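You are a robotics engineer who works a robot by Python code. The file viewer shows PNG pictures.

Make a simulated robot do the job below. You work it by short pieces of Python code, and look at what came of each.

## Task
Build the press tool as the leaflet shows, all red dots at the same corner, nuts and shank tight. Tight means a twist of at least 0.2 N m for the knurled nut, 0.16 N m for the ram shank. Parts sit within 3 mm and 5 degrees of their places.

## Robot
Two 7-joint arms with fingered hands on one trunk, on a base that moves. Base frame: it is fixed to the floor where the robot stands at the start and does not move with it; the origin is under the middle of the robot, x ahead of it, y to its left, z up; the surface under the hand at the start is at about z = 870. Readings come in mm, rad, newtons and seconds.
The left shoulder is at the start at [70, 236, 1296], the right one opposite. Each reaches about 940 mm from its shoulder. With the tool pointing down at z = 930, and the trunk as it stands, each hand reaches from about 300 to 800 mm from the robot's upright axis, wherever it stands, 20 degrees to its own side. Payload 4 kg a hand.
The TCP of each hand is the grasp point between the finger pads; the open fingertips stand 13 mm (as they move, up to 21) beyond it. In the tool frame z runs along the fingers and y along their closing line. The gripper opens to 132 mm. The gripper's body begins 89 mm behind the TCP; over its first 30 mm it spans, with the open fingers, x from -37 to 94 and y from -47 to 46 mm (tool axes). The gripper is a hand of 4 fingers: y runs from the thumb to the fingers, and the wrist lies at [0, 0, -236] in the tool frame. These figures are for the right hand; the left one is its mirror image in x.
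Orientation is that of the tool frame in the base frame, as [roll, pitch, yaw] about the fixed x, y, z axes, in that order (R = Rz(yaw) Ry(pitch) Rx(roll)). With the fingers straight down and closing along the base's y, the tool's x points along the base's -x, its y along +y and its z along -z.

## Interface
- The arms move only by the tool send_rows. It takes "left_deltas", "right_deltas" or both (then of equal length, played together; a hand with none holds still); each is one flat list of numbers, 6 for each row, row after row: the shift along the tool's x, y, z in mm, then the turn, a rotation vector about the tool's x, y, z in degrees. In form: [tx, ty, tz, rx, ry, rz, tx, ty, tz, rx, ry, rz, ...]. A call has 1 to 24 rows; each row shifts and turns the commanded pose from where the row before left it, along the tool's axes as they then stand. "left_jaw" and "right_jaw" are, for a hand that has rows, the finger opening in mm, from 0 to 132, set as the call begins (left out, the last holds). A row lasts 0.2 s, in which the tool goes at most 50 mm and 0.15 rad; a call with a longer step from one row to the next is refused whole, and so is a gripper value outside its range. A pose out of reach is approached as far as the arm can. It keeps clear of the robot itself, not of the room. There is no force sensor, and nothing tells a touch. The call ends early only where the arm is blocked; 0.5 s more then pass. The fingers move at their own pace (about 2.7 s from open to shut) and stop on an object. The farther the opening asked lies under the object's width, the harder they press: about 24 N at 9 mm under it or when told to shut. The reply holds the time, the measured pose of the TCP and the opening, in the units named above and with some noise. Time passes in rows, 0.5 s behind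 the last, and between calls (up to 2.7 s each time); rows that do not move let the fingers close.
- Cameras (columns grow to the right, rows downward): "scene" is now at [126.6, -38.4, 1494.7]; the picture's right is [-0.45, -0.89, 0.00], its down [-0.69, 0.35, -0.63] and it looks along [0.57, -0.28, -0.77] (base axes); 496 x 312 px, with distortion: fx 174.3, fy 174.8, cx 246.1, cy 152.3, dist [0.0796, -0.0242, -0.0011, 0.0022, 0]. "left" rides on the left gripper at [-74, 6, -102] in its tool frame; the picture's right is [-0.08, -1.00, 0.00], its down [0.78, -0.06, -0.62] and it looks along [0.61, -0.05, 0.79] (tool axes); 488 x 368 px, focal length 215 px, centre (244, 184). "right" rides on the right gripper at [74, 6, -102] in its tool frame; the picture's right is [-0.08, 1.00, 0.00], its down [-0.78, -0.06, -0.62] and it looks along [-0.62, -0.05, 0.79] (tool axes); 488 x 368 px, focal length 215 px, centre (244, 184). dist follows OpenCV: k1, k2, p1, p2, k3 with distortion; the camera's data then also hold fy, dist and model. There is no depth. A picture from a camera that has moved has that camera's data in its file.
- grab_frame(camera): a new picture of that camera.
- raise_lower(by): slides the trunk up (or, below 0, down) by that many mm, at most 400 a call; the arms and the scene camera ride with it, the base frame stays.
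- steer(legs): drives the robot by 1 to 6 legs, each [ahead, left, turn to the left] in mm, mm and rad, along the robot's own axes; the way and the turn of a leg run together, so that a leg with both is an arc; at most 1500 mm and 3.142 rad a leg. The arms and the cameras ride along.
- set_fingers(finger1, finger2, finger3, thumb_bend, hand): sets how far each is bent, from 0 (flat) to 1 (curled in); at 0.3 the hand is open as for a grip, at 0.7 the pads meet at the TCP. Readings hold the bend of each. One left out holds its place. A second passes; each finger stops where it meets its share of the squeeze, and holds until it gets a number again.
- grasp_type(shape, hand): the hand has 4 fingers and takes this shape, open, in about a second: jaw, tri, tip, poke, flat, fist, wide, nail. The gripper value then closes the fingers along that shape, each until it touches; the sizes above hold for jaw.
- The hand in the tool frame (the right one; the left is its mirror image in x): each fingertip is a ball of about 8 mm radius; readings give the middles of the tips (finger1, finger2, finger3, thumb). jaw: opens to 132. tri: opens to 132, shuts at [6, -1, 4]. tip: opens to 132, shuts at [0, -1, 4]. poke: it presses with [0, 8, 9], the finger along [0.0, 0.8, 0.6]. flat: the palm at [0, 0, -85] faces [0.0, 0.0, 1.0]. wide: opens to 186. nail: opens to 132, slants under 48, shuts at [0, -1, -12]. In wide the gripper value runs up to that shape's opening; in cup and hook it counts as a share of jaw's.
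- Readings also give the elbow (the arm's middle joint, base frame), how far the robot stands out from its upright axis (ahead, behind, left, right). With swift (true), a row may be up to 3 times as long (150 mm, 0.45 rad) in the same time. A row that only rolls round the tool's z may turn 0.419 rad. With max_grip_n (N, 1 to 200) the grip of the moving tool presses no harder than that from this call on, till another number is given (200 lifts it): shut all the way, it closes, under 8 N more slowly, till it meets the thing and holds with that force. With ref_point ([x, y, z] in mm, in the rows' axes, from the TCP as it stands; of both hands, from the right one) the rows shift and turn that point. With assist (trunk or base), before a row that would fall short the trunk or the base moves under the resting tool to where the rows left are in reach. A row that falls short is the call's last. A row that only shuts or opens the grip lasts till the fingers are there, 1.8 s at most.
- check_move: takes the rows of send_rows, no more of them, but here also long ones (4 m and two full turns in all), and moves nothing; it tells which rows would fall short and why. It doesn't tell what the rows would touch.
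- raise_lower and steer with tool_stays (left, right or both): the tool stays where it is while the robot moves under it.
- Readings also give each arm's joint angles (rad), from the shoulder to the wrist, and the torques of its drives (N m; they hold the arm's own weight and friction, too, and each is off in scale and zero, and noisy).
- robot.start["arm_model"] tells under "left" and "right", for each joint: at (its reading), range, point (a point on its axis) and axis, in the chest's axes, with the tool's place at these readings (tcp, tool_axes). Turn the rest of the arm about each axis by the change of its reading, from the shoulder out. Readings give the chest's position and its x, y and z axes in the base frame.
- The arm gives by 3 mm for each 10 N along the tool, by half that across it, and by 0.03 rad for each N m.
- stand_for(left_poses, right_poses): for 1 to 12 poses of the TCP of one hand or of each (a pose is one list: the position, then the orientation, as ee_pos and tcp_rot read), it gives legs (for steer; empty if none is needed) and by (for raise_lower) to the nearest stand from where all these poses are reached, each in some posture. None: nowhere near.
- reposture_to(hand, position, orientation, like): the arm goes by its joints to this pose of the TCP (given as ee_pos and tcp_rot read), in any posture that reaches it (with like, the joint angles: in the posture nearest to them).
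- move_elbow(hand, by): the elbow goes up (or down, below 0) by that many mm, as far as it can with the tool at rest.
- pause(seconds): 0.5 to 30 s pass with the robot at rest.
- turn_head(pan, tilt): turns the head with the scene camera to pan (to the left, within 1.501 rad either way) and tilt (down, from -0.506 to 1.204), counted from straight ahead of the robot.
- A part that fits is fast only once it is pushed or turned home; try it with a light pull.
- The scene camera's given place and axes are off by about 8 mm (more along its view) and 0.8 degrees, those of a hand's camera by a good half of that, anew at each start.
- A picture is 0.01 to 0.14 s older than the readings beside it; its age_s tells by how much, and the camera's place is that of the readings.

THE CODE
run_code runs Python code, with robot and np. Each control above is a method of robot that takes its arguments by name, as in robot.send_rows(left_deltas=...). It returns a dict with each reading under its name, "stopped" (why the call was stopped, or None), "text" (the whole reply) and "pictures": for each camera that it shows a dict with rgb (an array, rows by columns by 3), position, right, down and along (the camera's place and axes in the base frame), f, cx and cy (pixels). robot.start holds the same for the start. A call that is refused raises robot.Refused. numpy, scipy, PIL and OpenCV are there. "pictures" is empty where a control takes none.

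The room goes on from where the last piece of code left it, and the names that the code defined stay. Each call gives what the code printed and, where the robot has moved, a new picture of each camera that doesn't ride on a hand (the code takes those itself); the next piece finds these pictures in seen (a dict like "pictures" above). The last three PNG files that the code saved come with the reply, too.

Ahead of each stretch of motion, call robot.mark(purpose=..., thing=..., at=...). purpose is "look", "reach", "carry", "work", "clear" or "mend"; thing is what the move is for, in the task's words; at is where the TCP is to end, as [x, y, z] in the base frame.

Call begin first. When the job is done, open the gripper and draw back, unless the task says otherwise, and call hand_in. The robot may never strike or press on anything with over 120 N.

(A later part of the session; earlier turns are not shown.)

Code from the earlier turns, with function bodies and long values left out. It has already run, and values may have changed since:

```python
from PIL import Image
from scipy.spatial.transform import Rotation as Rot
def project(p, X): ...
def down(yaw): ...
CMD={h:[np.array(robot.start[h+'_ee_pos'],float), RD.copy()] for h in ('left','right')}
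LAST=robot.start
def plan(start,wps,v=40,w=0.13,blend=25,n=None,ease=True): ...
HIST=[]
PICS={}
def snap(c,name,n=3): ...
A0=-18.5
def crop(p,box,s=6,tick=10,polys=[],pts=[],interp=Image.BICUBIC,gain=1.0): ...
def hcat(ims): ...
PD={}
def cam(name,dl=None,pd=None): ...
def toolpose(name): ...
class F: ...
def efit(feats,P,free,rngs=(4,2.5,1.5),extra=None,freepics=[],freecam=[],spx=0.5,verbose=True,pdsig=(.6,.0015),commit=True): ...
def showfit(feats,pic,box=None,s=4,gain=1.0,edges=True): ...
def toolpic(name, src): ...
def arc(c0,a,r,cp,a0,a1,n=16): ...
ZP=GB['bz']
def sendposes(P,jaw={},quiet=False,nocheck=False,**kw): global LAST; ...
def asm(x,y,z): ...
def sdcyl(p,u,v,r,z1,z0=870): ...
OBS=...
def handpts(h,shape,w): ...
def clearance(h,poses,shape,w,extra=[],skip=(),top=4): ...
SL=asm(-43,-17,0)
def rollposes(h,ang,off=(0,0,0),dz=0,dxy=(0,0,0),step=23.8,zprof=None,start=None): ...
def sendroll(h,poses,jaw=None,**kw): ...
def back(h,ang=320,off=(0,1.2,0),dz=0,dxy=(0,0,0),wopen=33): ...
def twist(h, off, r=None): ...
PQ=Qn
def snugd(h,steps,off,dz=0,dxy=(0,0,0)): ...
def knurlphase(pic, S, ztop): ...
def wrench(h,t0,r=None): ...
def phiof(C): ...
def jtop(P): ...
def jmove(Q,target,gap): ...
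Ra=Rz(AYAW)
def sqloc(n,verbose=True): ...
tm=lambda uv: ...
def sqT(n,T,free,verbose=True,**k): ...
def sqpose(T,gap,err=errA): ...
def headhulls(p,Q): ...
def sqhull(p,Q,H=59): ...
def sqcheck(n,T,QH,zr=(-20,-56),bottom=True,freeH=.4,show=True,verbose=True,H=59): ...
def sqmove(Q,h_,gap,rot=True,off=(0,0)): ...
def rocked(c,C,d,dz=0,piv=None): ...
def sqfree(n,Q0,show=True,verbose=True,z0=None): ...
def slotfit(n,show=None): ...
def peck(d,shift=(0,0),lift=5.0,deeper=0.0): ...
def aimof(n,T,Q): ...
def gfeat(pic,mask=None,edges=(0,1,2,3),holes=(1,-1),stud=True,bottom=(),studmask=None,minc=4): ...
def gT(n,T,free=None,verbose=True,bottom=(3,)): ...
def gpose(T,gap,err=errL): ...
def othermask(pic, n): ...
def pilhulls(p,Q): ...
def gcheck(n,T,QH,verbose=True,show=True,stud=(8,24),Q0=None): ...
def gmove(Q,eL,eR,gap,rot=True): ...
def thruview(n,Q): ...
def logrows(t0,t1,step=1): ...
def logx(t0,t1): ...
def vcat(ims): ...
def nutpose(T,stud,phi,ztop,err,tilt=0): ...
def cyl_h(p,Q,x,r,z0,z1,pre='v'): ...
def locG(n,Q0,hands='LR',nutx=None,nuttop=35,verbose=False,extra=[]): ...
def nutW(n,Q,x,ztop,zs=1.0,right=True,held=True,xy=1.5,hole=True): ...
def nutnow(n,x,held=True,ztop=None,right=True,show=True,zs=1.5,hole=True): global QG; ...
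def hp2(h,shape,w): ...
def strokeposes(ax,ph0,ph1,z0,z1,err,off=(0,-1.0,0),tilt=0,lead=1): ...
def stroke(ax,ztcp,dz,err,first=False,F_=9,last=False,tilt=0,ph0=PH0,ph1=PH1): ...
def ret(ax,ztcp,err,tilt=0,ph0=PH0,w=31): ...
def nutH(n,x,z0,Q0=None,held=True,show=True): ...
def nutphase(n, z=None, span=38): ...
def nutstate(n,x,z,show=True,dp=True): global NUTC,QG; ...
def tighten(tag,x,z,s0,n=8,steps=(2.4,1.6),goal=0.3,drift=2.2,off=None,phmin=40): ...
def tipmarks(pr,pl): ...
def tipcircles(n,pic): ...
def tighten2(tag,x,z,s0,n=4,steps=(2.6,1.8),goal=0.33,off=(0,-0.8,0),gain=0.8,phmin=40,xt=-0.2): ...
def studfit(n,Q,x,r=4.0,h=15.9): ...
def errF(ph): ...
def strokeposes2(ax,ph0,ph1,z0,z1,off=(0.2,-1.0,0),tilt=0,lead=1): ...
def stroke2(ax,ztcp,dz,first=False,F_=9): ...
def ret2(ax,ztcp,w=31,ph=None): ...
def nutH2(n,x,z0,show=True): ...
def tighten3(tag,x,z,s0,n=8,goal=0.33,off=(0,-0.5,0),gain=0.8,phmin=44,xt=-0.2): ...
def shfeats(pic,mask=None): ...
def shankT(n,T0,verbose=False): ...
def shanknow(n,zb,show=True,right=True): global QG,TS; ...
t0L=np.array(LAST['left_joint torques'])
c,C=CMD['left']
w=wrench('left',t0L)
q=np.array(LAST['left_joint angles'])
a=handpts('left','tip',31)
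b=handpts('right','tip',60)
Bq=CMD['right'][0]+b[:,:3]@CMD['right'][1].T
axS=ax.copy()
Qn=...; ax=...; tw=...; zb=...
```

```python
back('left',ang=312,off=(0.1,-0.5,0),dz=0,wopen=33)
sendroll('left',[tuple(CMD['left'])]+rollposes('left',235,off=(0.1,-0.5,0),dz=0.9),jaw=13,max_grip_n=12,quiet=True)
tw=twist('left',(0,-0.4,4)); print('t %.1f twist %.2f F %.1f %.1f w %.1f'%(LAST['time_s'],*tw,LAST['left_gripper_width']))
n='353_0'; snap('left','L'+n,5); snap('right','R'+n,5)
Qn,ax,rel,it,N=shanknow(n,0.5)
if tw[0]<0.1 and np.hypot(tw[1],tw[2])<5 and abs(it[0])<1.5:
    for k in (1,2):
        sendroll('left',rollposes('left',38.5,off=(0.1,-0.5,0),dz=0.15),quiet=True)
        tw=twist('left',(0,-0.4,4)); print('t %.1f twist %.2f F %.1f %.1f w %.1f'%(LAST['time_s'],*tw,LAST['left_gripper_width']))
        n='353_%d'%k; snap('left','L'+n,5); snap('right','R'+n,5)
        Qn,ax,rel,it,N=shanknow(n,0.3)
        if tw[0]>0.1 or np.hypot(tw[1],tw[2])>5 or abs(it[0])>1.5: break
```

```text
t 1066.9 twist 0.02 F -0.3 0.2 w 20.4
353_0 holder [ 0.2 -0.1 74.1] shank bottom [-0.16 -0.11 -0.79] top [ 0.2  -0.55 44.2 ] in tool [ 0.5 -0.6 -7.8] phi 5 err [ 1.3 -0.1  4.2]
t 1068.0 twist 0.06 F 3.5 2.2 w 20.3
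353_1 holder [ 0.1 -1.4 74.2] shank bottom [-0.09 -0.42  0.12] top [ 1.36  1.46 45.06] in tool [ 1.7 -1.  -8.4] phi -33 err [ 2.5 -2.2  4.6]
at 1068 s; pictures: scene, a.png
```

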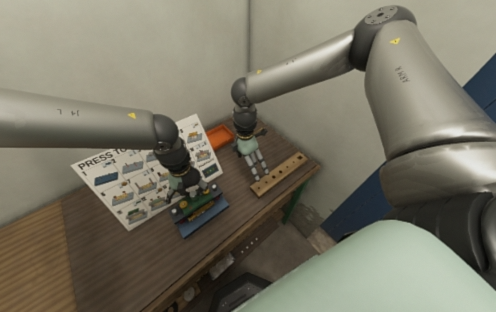

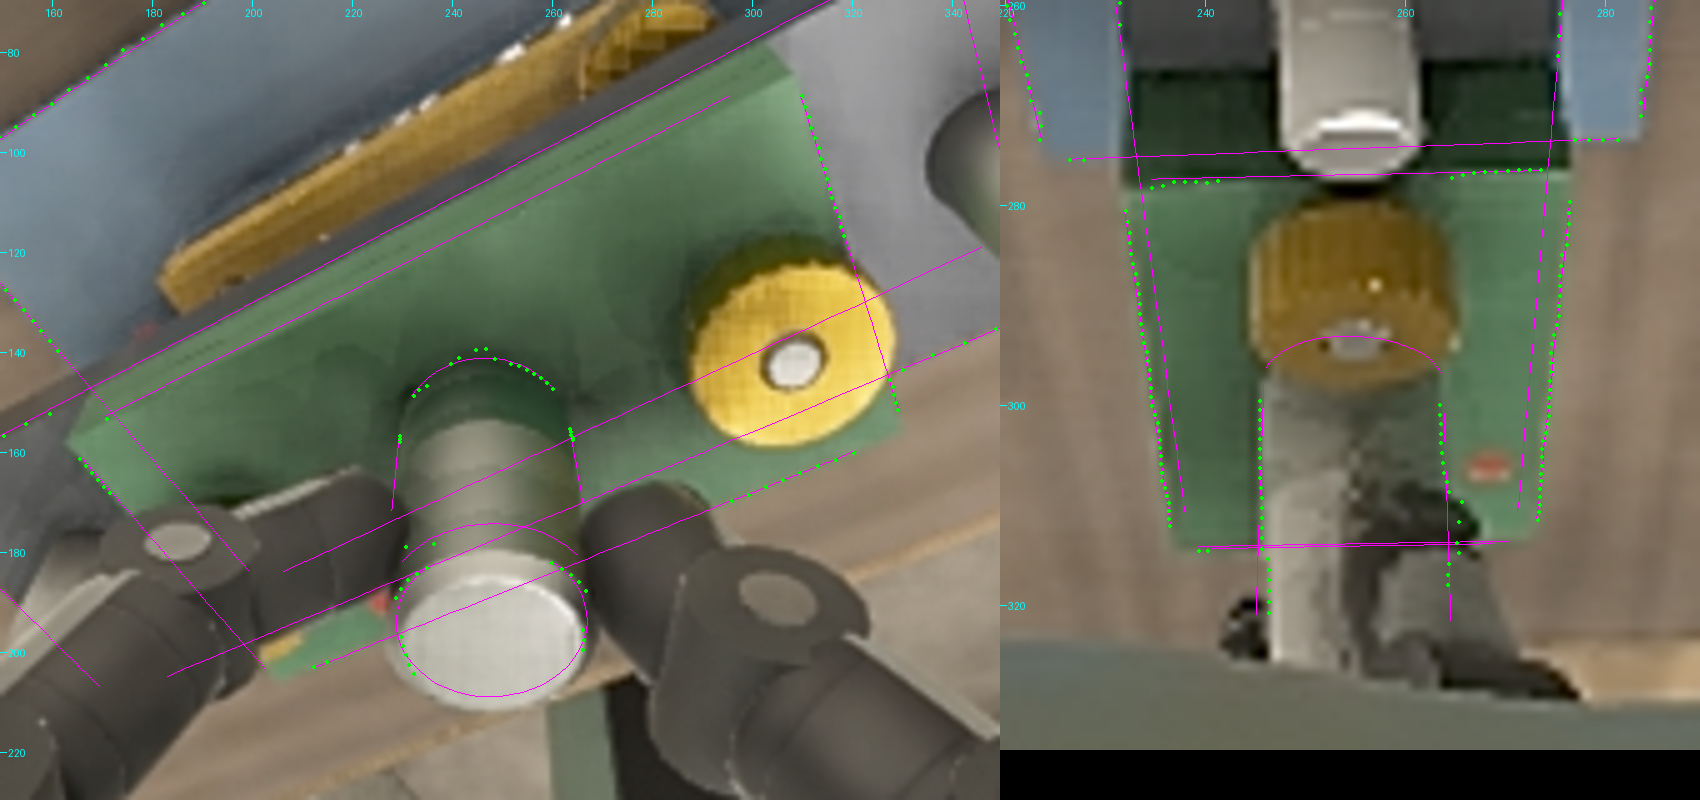

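```python
back('left',ang=160,off=(0.1,-0.5,0),dz=0,wopen=33)
def shankstate(n,x0=0.0):
    snap('left','L'+n,4); snap('right','R'+n,3)
    t=toolpic('tL'+n,'L'+n); top=lambda P:np.array([P['x'],P['y'],P['z']]); Z=np.array([0,0,1.])
    best=None
    for xi in (x0-2,x0,x0+2):
        f=[F(t,lambda P,c:arc(top(P),Z,10.75,c,40,320,40),None,minc=6),F(t,lambda P,c:arc(top(P)+Z*1.7,-Z,12.5,c,-50,50,16),lambda uv:abs(uv[:,0]-247)<16,minc=5)]
        T=efit(f,dict(x=xi,y=-0.5,z=ZT[0]),dict(x=3,y=2,z=(ZT[0],0.25)),rngs=(3,2,1.5),verbose=False)
        sc=sum((np.abs(g.r[g.ok])<0.5).sum() for g in f)
        if best is None or sc>best[0]: best=(sc,T,f)
    sc,T,f=best; it=top(T); p,R=toolpose('L'+n); tw=twist('left',(it[0],it[1],4)); ft=np.array(LAST['left_fingertips'])
    print('%s t %.1f phi %.1f twist %.2f F %.1f %.1f | in tool'%(n,LAST['time_s'],phiof(R),*tw),it.round(1),'(%d)'%sc,'gap %.1f'%(ft[1,1]-ft[3,1]-18))
    return dict(it=it,tw=tw,phi=phiof(R),f=f,t=t)
snap('left','L354',5); snap('right','R354',5)
Qn,ax,rel,it,N=shanknow('354',0.0)
ZT=[it[2]]
s=shankstate('354b'); showfit(s['f'],s['t'],(205,150,295,220),8,gain=1.2).save('b.png')
```

```text
354 holder [ 0.1 -0.3 74.2] shank bottom [0.17 0.09 0.2 ] top [-0.03  0.24 45.2 ] in tool [ 0.5 -0.4 -8.4] phi 126 err [1.7 0.4 4.7]
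354b t 1071.4 phi 126.3 twist -0.03 F -0.6 -0.2 | in tool [ 0.5 -0.4 -8.4] (40) gap 32.8
at 1071 s; pictures: scene, a.png, b.png
```

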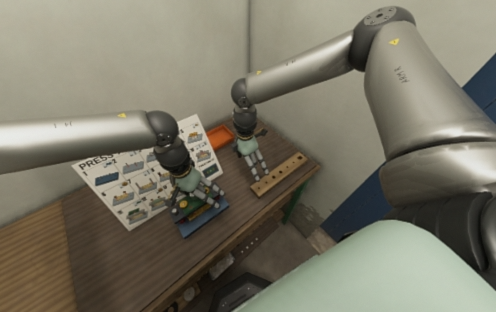

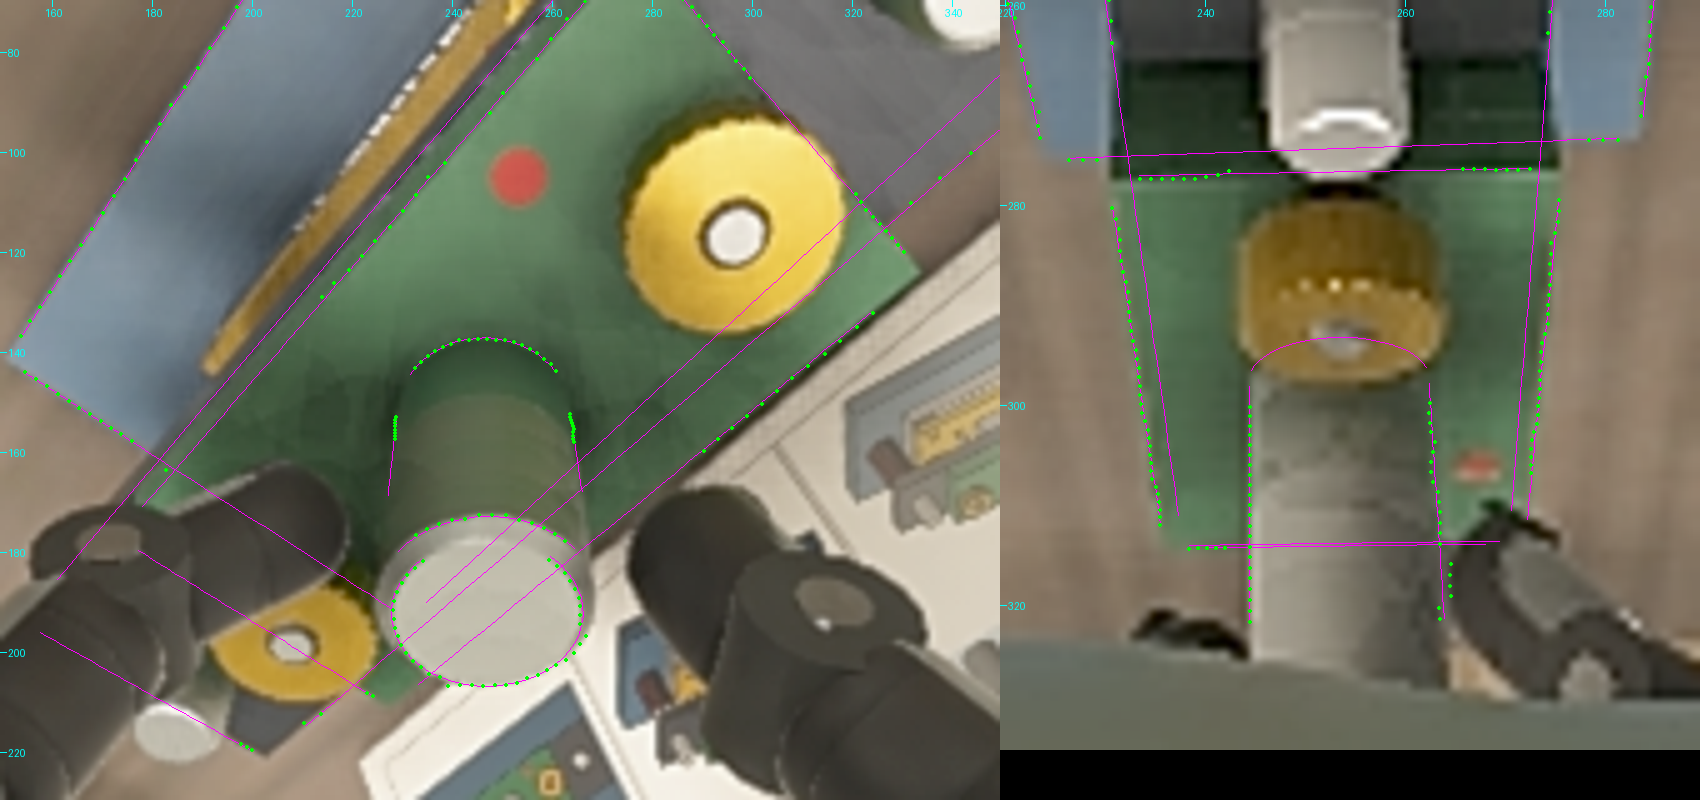

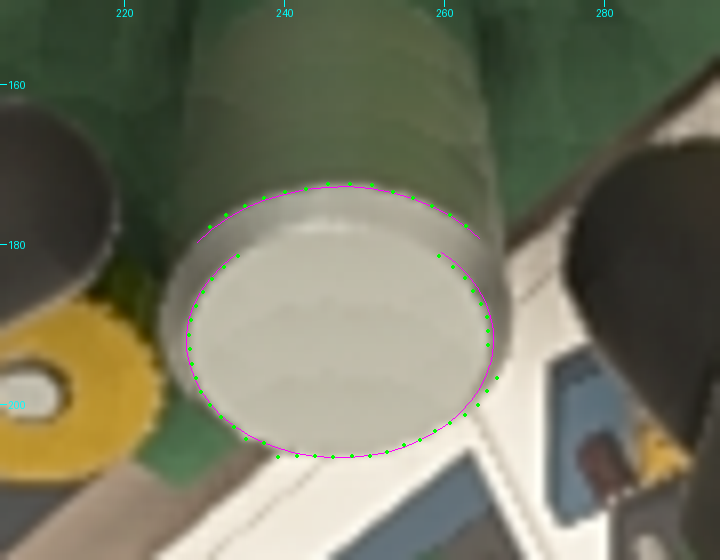

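```python
c,C=CMD['left']; c2=c+C@np.array([0.6,0.2,0]); T0=np.array(LAST['left_joint torques'])
robot.mark(purpose='work',thing='ram shank',at=[float(x) for x in axS+[0,0,37]])
sendposes({'left':[(c2,C)]*4},{'left':0},quiet=True,max_grip_n=18)
s=shankstate('355')
def tightenS(tag,s0,n=8,goal=0.29,off=(0,-0.5,0),gain=0.8,phmin=-60,xt=-0.1):
    prev=s0; hist=[]; tws=[s0['tw'][0]]
    for k in range(n):
        dx=float(np.clip(gain*(prev['it'][0]-xt),-1.5,1.5))
        snugd('left',(3.3,2.3),off,dxy=(dx,0,0))
        s=shankstate('%s_%d'%(tag,k),prev['it'][0]); tws.append(s['tw'][0]); hist.append(s); prev=s
        if np.mean(tws[-2:])>goal or np.hypot(*s['tw'][1:])>8 or abs(s['it'][0])>2.6 or s['phi']<phmin: break
    return hist
H8=tightenS('356',s,n=7)
hcat([showfit(h['f'],h['t'],(205,150,295,220),4,gain=1.2) for h in H8[-5:]]).save('a.png')
```

```text
355 t 1073.5 phi 126.3 twist -0.14 F 0.9 0.5 | in tool [ 0.  -0.5 -8.5] (46) gap 18.3
356_0 t 1074.3 phi 121.2 twist 0.23 F 0.4 -0.3 | in tool [ 0.2 -0.5 -8.5] (44) gap 18.3
356_1 t 1075.0 phi 115.9 twist 0.33 F 1.9 2.3 | in tool [ 0.1 -0.6 -8.5] (43) gap 18.3
356_2 t 1075.7 phi 110.2 twist 0.35 F 3.7 -0.3 | in tool [-0.1 -0.4 -8.5] (50) gap 18.3
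at 1076 s; pictures: scene, a.png
```

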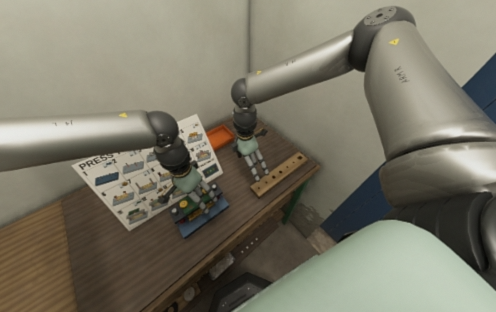

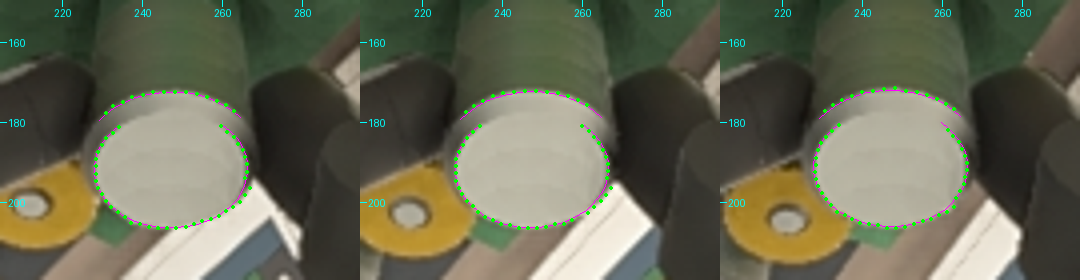

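```python
OBS['shankOn']=lambda p:sdcyl(p,547,12,12.7,ZP+89.8+45.3)
c,C=CMD['left']; errK=np.array([1.5,0.3,5.0])
endL=(asm(-125,-100,175)-errK,down(A0+125))
wps=[(c+[0,0,48],C),endL]
PL=[(c,C),(c,C),(c+[0,0,3],C)]+plan((c+[0,0,3],C),wps,v=28,blend=18)
clearance('left',[(p+errK,R) for p,R in PL[2:]],'tip',45,top=3); clearance('left',[(p+errK,R) for p,R in PL[5:]],'tip',90,top=3)
cr,Cr=CMD['right']; endR=(asm(235,-75,160),down(A0+72))
PR=[(cr,Cr)]*3+plan(CMD['right'],[endR],n=len(PL)-3); clearance('right',PR,'tip',90,top=3)
print(len(PL),len(PR))
robot.mark(purpose='clear',thing='ram shank',at=[float(x) for x in endL[0]+errK])
sendposes({'left':PL,'right':PR},{'left':90,'right':90})
snap('left','L357',8); snap('right','R357',8); snap('scene','S357',6)
hcat([crop(PICS['L357'],(120,60,400,330),4,gain=1.3),crop(PICS['R357'],(170,170,340,340),6,gain=1.3)]).save('a.png')
```

```text
clr shankOn 9 at row 0 part [0, -32, 4]
   clr cstud 25 at row 0 part [0, -32, 4]
   clr greenP 27 at row 0 part [0, 30, 5]
   clr shankOn 43 at row 0 part [0, -54, 4]
   clr topnutL 58 at row 1 part [0, -54, 4]
   clr hstudL 60 at row 1 part [0, -54, 4]
   clr rack 104 at row 0 part [0, 53, 5]
   clr leaf 109 at row 0 part [0, -70, -18]
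   clr holder 126 at row 0 part [-23, 82, 1]
12 12
left t=1080.4 pos [ 468.2  -13.2 1078.1] err [ 2.3 -0.7  4.3] roterr [ 0.16  0.26 -0.07] w 89.6 q [ 1.85  0.46 -1.95  2.33 -1.22  0.01  1.06] tau [14.7, -0.48, 6.93, -0.49, 0.19, 0.11, 0.0]
right t=1080.4 pos [ 377.8 -365.  1063.4] err [ 0.8 -3.5 -0.4] roterr [ 0.32 -0.05  0.51] w 88.4 q [ 1.91  0.84 -2.14  2.08 -1.18  0.04 -0.27] tau [14.13, -3.99, 10.48, -0.24, -0.1, 0.06, -0.04]
at 1080 s; pictures: scene
```

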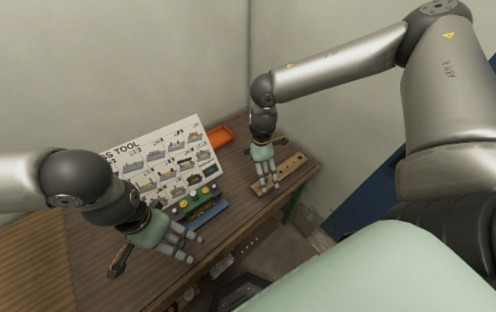

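```python
Image.fromarray(PICS['L357']['rgb'].astype(np.uint8)).resize((1464,1104),Image.BICUBIC).save('fl.png')
Image.fromarray(PICS['R357']['rgb'].astype(np.uint8)).resize((1464,1104),Image.BICUBIC).save('fr.png')
```

```text
at 1080 s; pictures: fl.png, fr.png
```

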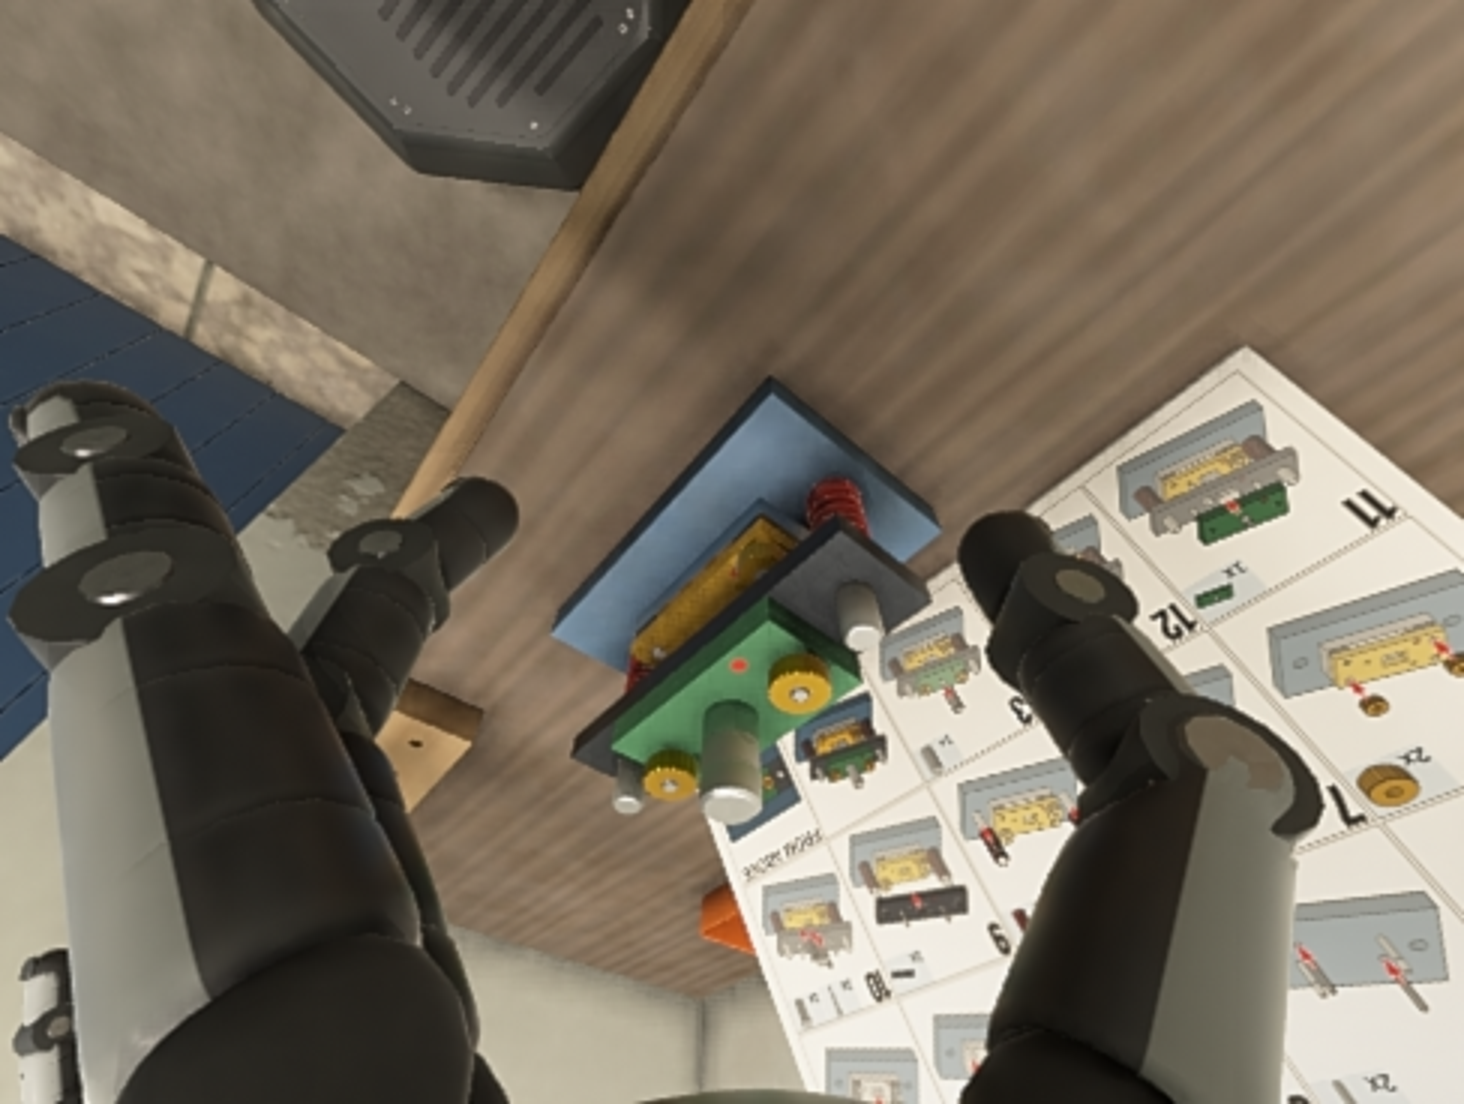

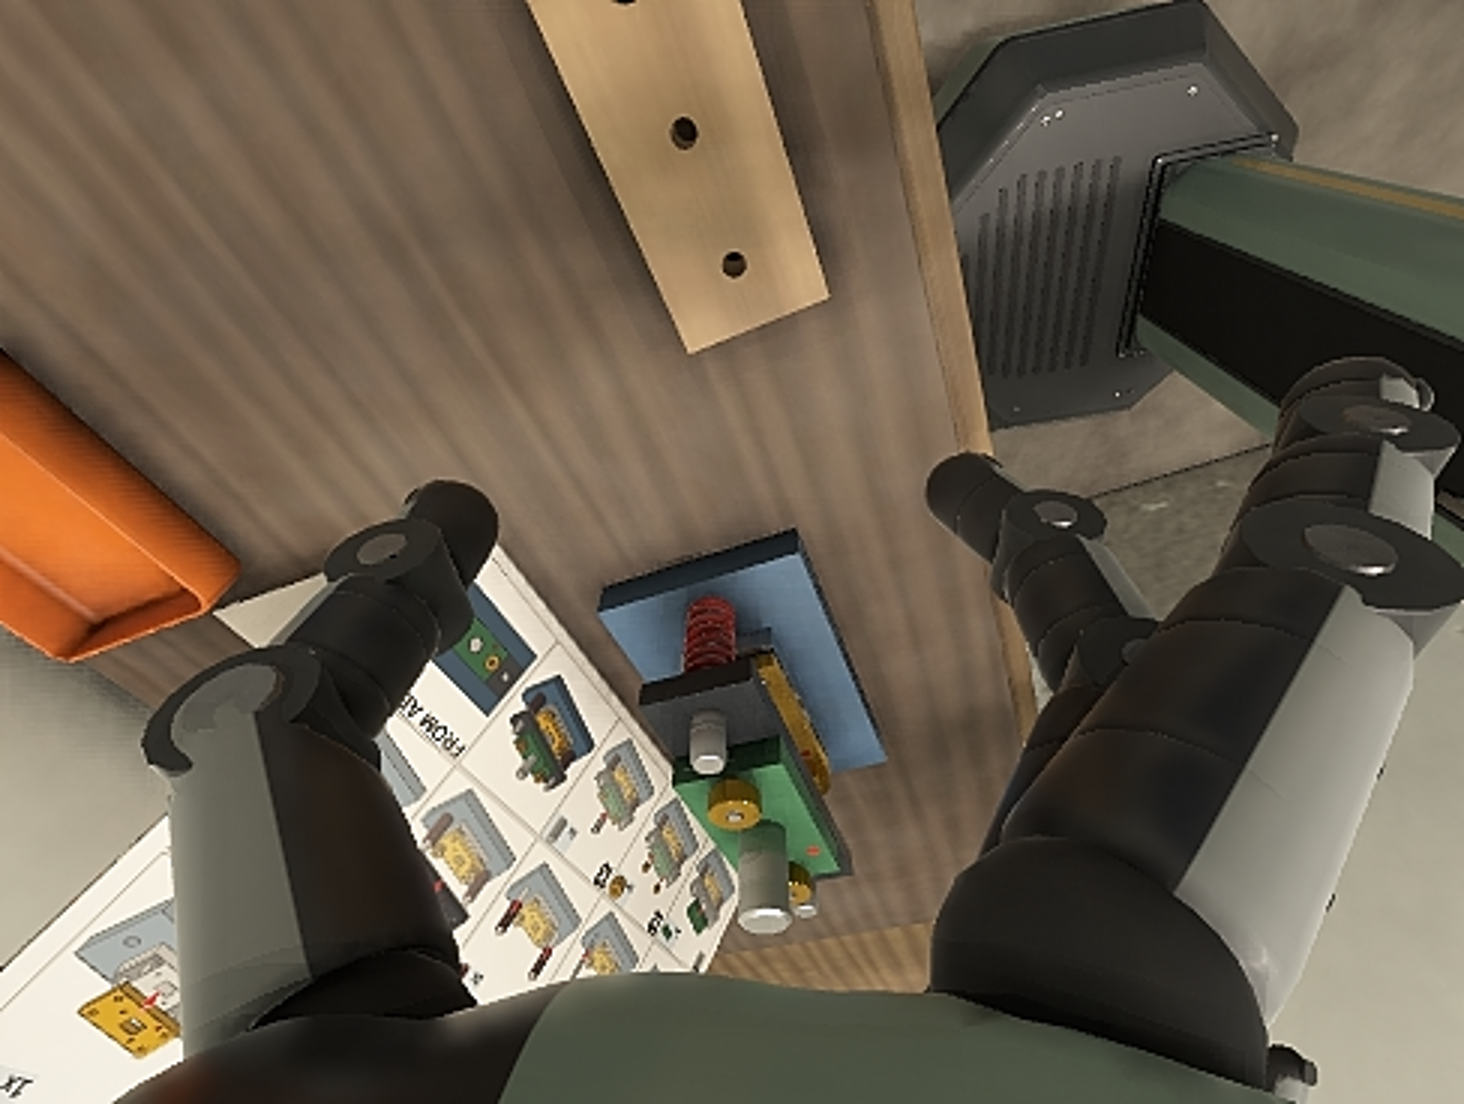

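```python
tn=[(n,PICS[n]['read']['time_s']) for n in PICS if n[0]=='L' and 'read' in PICS[n] and 262<PICS[n]['read']['time_s']<330]
print(tn, Ra.T@(SL-asm(0,0,0)))
for i,r in enumerate(HIST):
    if 262<r['time_s']<326:
        ft=np.array(r['left_fingertips']); R=Rot.from_euler('xyz',r['left_tcp_rot']).as_matrix(); it=R.T@(SL+[0,0,43.1]-np.array(r['left_ee_pos']))
        print(i,'%.1f'%r['time_s'],r['left_shape'],'nut in tool',it.round(1),'phi %.0f'%phiof(R),'tilt %.0f'%np.degrees(np.arcsin(-R[2,1])),'f1',ft[0],'f2',ft[1],'t',ft[3],'tw %.2f %.1f %.1f'%twist('left',(it[0],it[1],4),r))
```

```text
[('L100', 269.1), ('L101', 278.4), ('L102', 283.1), ('L103', 286.1), ('L104', 288.1), ('L105', 292.6), ('L106', 295.1), ('L107', 296.7), ('L108', 299.8), ('L109', 305.4), ('L110', 307.8), ('L111', 309.5), ('L112', 311.3), ('L113', 314.5), ('L114', 317.4), ('L115', 320.5), ('L116', 322.9), ('L117', 328.2), ('L118', 329.9)] [-43. -17.   0.]
134 264.9 jaw nut in tool [1.9 0.5 4.5] phi -128 tilt 0 f1 [-23.2  23.9   5.9] f2 [ 0.5 23.8  4.5] t [ -0.4 -27.6   2.7] tw -0.02 0.1 0.7
135 269.1 jaw nut in tool [0.3 3.4 4.4] phi -88 tilt 0 f1 [-22.2  12.3   3.3] f2 [ 0.3 18.4  6.1] t [  0.3 -16.8   2.8] tw 0.06 3.2 0.5
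136 273.8 jaw nut in tool [0.9 0.8 4.3] phi -128 tilt -0 f1 [-23.   25.4   5.5] f2 [ 0.  24.4  4.7] t [ -0.2 -25.7   3.1] tw 0.07 0.0 -0.2
137 278.4 jaw nut in tool [1.2 1.6 4. ] phi -88 tilt 0 f1 [-22.9  13.    3.1] f2 [ 0.5 18.6  4.6] t [  0.4 -17.3   3.1] tw -0.05 0.1 -0.1
138 283.1 jaw nut in tool [0.6 0.2 4.3] phi -128 tilt 0 f1 [-22.7  24.9   5.1] f2 [ 0.5 24.9  5.7] t [  0.7 -25.8   3.5] tw 0.03 0.2 -0.5
139 286.1 jaw nut in tool [0.  1.2 3.8] phi 62 tilt -0 f1 [-22.9  11.    3.1] f2 [ 0.2 19.6  6.1] t [ -0.3 -17.2   2.9] tw 0.06 -1.3 1.4
140 288.1 jaw nut in tool [1.  1.5 5.2] phi -88 tilt 0 f1 [-22.9  11.    3.1] f2 [ 0.2 19.6  6.1] t [ -0.3 -17.2   2.9] tw 0.08 5.7 2.0
141 292.6 jaw nut in tool [-0.1  0.7  2.2] phi -156 tilt 0 f1 [-23.2  23.4   5.1] f2 [-0.1 25.1  5.2] t [  0.3 -26.8   4.3] tw 0.00 0.2 0.4
142 295.1 jaw nut in tool [2.3 0.5 3.5] phi 104 tilt -0 f1 [-23.4  11.4   2.3] f2 [-0.3 19.9  6.3] t [  0.6 -16.3   3.3] tw 0.11 5.5 1.1
143 296.7 jaw nut in tool [2.5 0.8 2.9] phi 9 tilt 0 f1 [-23.8   9.8   2.8] f2 [-1.  18.8  5.9] t [  0.6 -16.3   3.3] tw 0.15 4.9 2.2
144 297.2 jaw nut in tool [2.4 0.6 3. ] phi 9 tilt 0 f1 [-23.8   9.8   2.8] f2 [ 0.5 17.9  5.7] t [  0.6 -16.3   3.3] tw 0.07 4.6 2.1
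145 297.7 jaw nut in tool [2.4 0.6 3. ] phi 9 tilt 0 f1 [-23.5  11.5   2.8] f2 [ 0.5 17.9  5.7] t [  0.6 -16.3   3.3] tw 0.05 4.8 1.9
146 298.2 jaw nut in tool [2.4 0.6 3. ] phi 9 tilt 0 f1 [-23.5  11.5   2.8] f2 [ 0.5 17.9  5.7] t [  0.6 -16.3   3.3] tw 0.11 5.2 2.2
147 299.3 jaw nut in tool [4.  2.2 2.7] phi 1 tilt 0 f1 [-23.5  11.5   2.8] f2 [ 0.5 17.9  5.7] t [  0.6 -16.3   3.3] tw 0.12 6.3 2.1
148 299.8 jaw nut in tool [4.1 2.1 2.7] phi 1 tilt 0 f1 [-23.5  11.5   2.8] f2 [ 0.5 17.9  5.7] t [  0.6 -16.3   3.3] tw 0.13 6.5 2.5
149 301.8 jaw nut in tool [-0.1  0.6 17.7] phi 1 tilt 0 f1 [-23.3  26.1   4.9] f2 [-0.5 27.2  6.1] t [  0.6 -28.6   2.9] tw -0.05 0.0 0.8
150 302.7 tip nut in tool [ 0.1  0.3 17.5] phi 1 tilt 0 f1 [-23.4  97.9  -8.3] f2 [ 0.6 72.8  5.8] t [  0.2 -73.    4.6] tw 0.01 -0.1 0.5
151 305.4 tip nut in tool [-0.2 -1.4  8.3] phi 155 tilt -0 f1 [-23.7 100.7 -11. ] f2 [-0.1 24.4  5.4] t [ -0.3 -26.7   4.3] tw 0.08 0.1 0.3
152 306.3 tip nut in tool [ 2.5 -0.4  0.1] phi 155 tilt -3 f1 [-21.9 103.3 -12.6] f2 [-0.1 24.4  5.4] t [ -0.3 -26.7   4.3] tw 0.06 0.3 0.9
153 307.8 tip nut in tool [ 2.4 -0.5 -0.3] phi 155 tilt -3 f1 [-22.6  93.4  -5.3] f2 [ 0.8 14.7  4.2] t [  0.6 -17.4   3.4] tw 0.08 0.3 -0.1
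154 309.5 tip nut in tool [13.1  0.  -3. ] phi 135 tilt -3 f1 [-22.8  78.4   3.3] f2 [-0.4  4.2 -0.1] t [-0.2 -7.  -1.1] tw 0.02 21.1 1.2
155 311.3 tip nut in tool [ 1.3 -1.8 14.9] phi 135 tilt -3 f1 [-23.1 102.  -12.6] f2 [ 0.3 26.1  4. ] t [ -0.5 -27.7   3.8] tw -0.01 -0.0 0.6
156 312.2 tri nut in tool [ 1.4 -1.9 14.8] phi 135 tilt -3 f1 [-23.   74.5   4.9] f2 [ 0.6 72.1  6.4] t [ -0.3 -71.2   4.7] tw 0.00 0.1 0.5
157 314.5 tri nut in tool [-7.7 -1.3 10.5] phi 135 tilt -2 f1 [-23.6  20.9   4.1] f2 [ 0.3 20.5  3.8] t [ -0.1 -29.    2.4] tw -0.03 0.3 0.1
158 315.9 tri nut in tool [-10.1   1.6   2.9] phi 135 tilt -2 f1 [-23.2  24.3   5. ] f2 [-0.1 24.2  4.9] t [ -0.7 -25.9   3.8] tw 0.01 -0.0 0.8
159 317.4 tri nut in tool [-11.5   1.    3.1] phi 135 tilt -2 f1 [-22.6  11.4   5.5] f2 [ 0.2 13.6  5.3] t [ -1.1 -12.    3.4] tw -0.05 -5.4 -3.8
160 318.5 tri nut in tool [-10.    3.2  -0.5] phi 132 tilt -2 f1 [-22.6   3.5   3.4] f2 [ 0.  11.6  4.1] t [ 0.  -5.8  2. ] tw 0.13 -0.3 5.7
161 319.3 tri nut in tool [-9.8  3.2 -0.1] phi 129 tilt -2 f1 [-22.6   3.5   3.4] f2 [ 0.  11.6  4.1] t [-0.2 -7.1  2.3] tw 0.23 -2.2 6.3
162 319.9 tri nut in tool [-10.7   3.7   1.1] phi 127 tilt -2 f1 [-22.8   2.9   3.8] f2 [ 0.  11.6  4.1] t [-0.2 -7.1  2.3] tw 0.38 -0.3 6.7
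163 320.5 tri nut in tool [-10.7   3.9   1.2] phi 124 tilt -2 f1 [-22.8   2.9   3.8] f2 [ 0.  11.6  4.1] t [-0.2 -7.1  2.3] tw 0.36 -1.3 5.4
164 321.1 tri nut in tool [-9.   3.6  1. ] phi 121 tilt -2 f1 [-22.8   2.9   3.8] f2 [ 0.  11.6  4.1] t [-0.2 -7.1  2.3] tw 0.44 -1.4 6.6
165 322.9 tri nut in tool [-9.8  1.5 20.6] phi 120 tilt -2 f1 [-23.3  26.3   5.1] f2 [-0.4 27.7  4.8] t [  0.2 -28.1   3.5] tw -0.06 -0.4 0.2
166 323.8 jaw nut in tool [-9.6  1.4 20.6] phi 120 tilt -2 f1 [-23.5  72.7   5.7] f2 [ 0.  72.2  5.9] t [  0.3 -71.1   4.7] tw -0.05 0.0 0.2
at 1080 s; pictures: none, as the robot has not moved
```

```python
for n in ['L105','L106','L107','L108','L109','L110','L111','L112','L113','L114','L115','L116']:
    p,R=toolpose(n); print(n,PICS[n]['read']['time_s'],'phi %.0f'%phiof(R),'nut in tool',(R.T@(SL+[0,0,43.1]-p)).round(1),np.round(knurlphase(n,SL,43.1),1), 'PD' if n in PD else '-', 'TCPz %.1f'%(p[2]-ZP))
def tips4(n):
    rd=PICS[n]['read']; p,R=toolpose(n); c=cam(n); out=[]
    for i,r_ in ((0,8),(1,8),(3,10)):
        o=p+R@np.array(rd['left_fingertips'][i]); v=o-c['position']; v/=np.linalg.norm(v); a=np.cross(v,[0,0,1.]); a/=np.linalg.norm(a); b=np.cross(v,a)
        t=np.linspace(0,2*np.pi,40); out.append(project(c,o+r_*(np.outer(np.cos(t),a)+np.outer(np.sin(t),b)))); print(n,i,(Ra.T@(o-asm(0,0,0))).round(1))
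    return out
hcat([crop(PICS[n],(170,90,330,230),4,gain=1.4,polys=tips4(n) if n in('L114','L115') else []) for n in ('L114','L115','L116')]).save('a.png')
print({k:round(float(v),1) for k,v in PQ.items() if not isinstance(v,np.ndarray)})
```

```text
L105 292.6 phi -156 nut in tool [-1.4  1.2  2.2] [-7.1 13.7] PD TCPz 45.3
L106 295.1 phi 104 nut in tool [2.  1.6 2. ] [-6.1 22.6] PD TCPz 45.1
L107 296.7 phi 9 nut in tool [3.3 1.1 1.8] [-5.8  9.5] PD TCPz 44.9
L108 299.8 phi 1 nut in tool [3.6 1.1 2.1] [-4.9  8. ] PD TCPz 45.2
L109 305.4 phi 155 nut in tool [-1.1 -1.2  8.4] [-5.5 31.9] PD TCPz 51.5
L110 307.8 phi 155 nut in tool [ 1.3 -0.6 -1.6] [-6.9 66.2] - TCPz 41.5
L111 309.5 phi 135 nut in tool [13.1  0.3 -3.5] [4.8 2.7] - TCPz 39.8
L112 311.3 phi 135 nut in tool [ 1.3 -1.5 14.3] [ 6.5 16.7] PD TCPz 57.4
L113 314.5 phi 135 nut in tool [-8.  -1.4  9.4] [ 6.5 24.9] PD TCPz 52.5
L114 317.4 phi 135 nut in tool [-10.9   2.5   1.8] [6.7 6.2] - TCPz 44.8
L115 320.5 phi 124 nut in tool [-10.2   4.1  -0.6] [-3.7  5.9] - TCPz 42.4
L116 322.9 phi 120 nut in tool [-10.    1.2  20.5] [-3.5 13.2] PD TCPz 63.5
L114 0 [-44.9 -31.7  39.8]
L114 1 [-27.2 -17.1  40. ]
L114 3 [-46.3   0.1  40.9]
L115 0 [-54.  -23.2  38.5]
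L115 1 [-30.3 -17.7  38.7]
L115 3 [-40.9  -2.3  39.8]
{'L': 200.0, 'W': 120.0, 'px': 78.0, 'pr': 8.2, 'dx': 43.0, 'dy': 17.0, 'dr': 4.3, 'sh': 43.0, 'sr': 3.9, 'ax': 583.3, 'ay': -648.1, 'az': 903.8, 'ayaw': -16.4, 'bx': 522.7, 'by': -162.4, 'bz': 903.8, 'byaw': 71.5, 'kx': 368.1, 'ky': -369.2, 'kz': 909.8, 'kyaw': 72.0, 'kW': 60.0, 'kE': 25.0, 'kr': 4.5, 'dt': 24.0, 'rt': 3.0, 'ox0': 0.0, 'oy0': -0.0, 'ox1': -0.0, 'oy1': -0.0, 'ddx': 43.0, 'ddy': 17.0, 'ddr': 4.3, 'yx': 522.7, 'yy': -162.2, 'yz': 933.7, 'ya': -0.2, 'yb': -0.2, 'yc': 0.2}
at 1080 s; pictures: a.png
```

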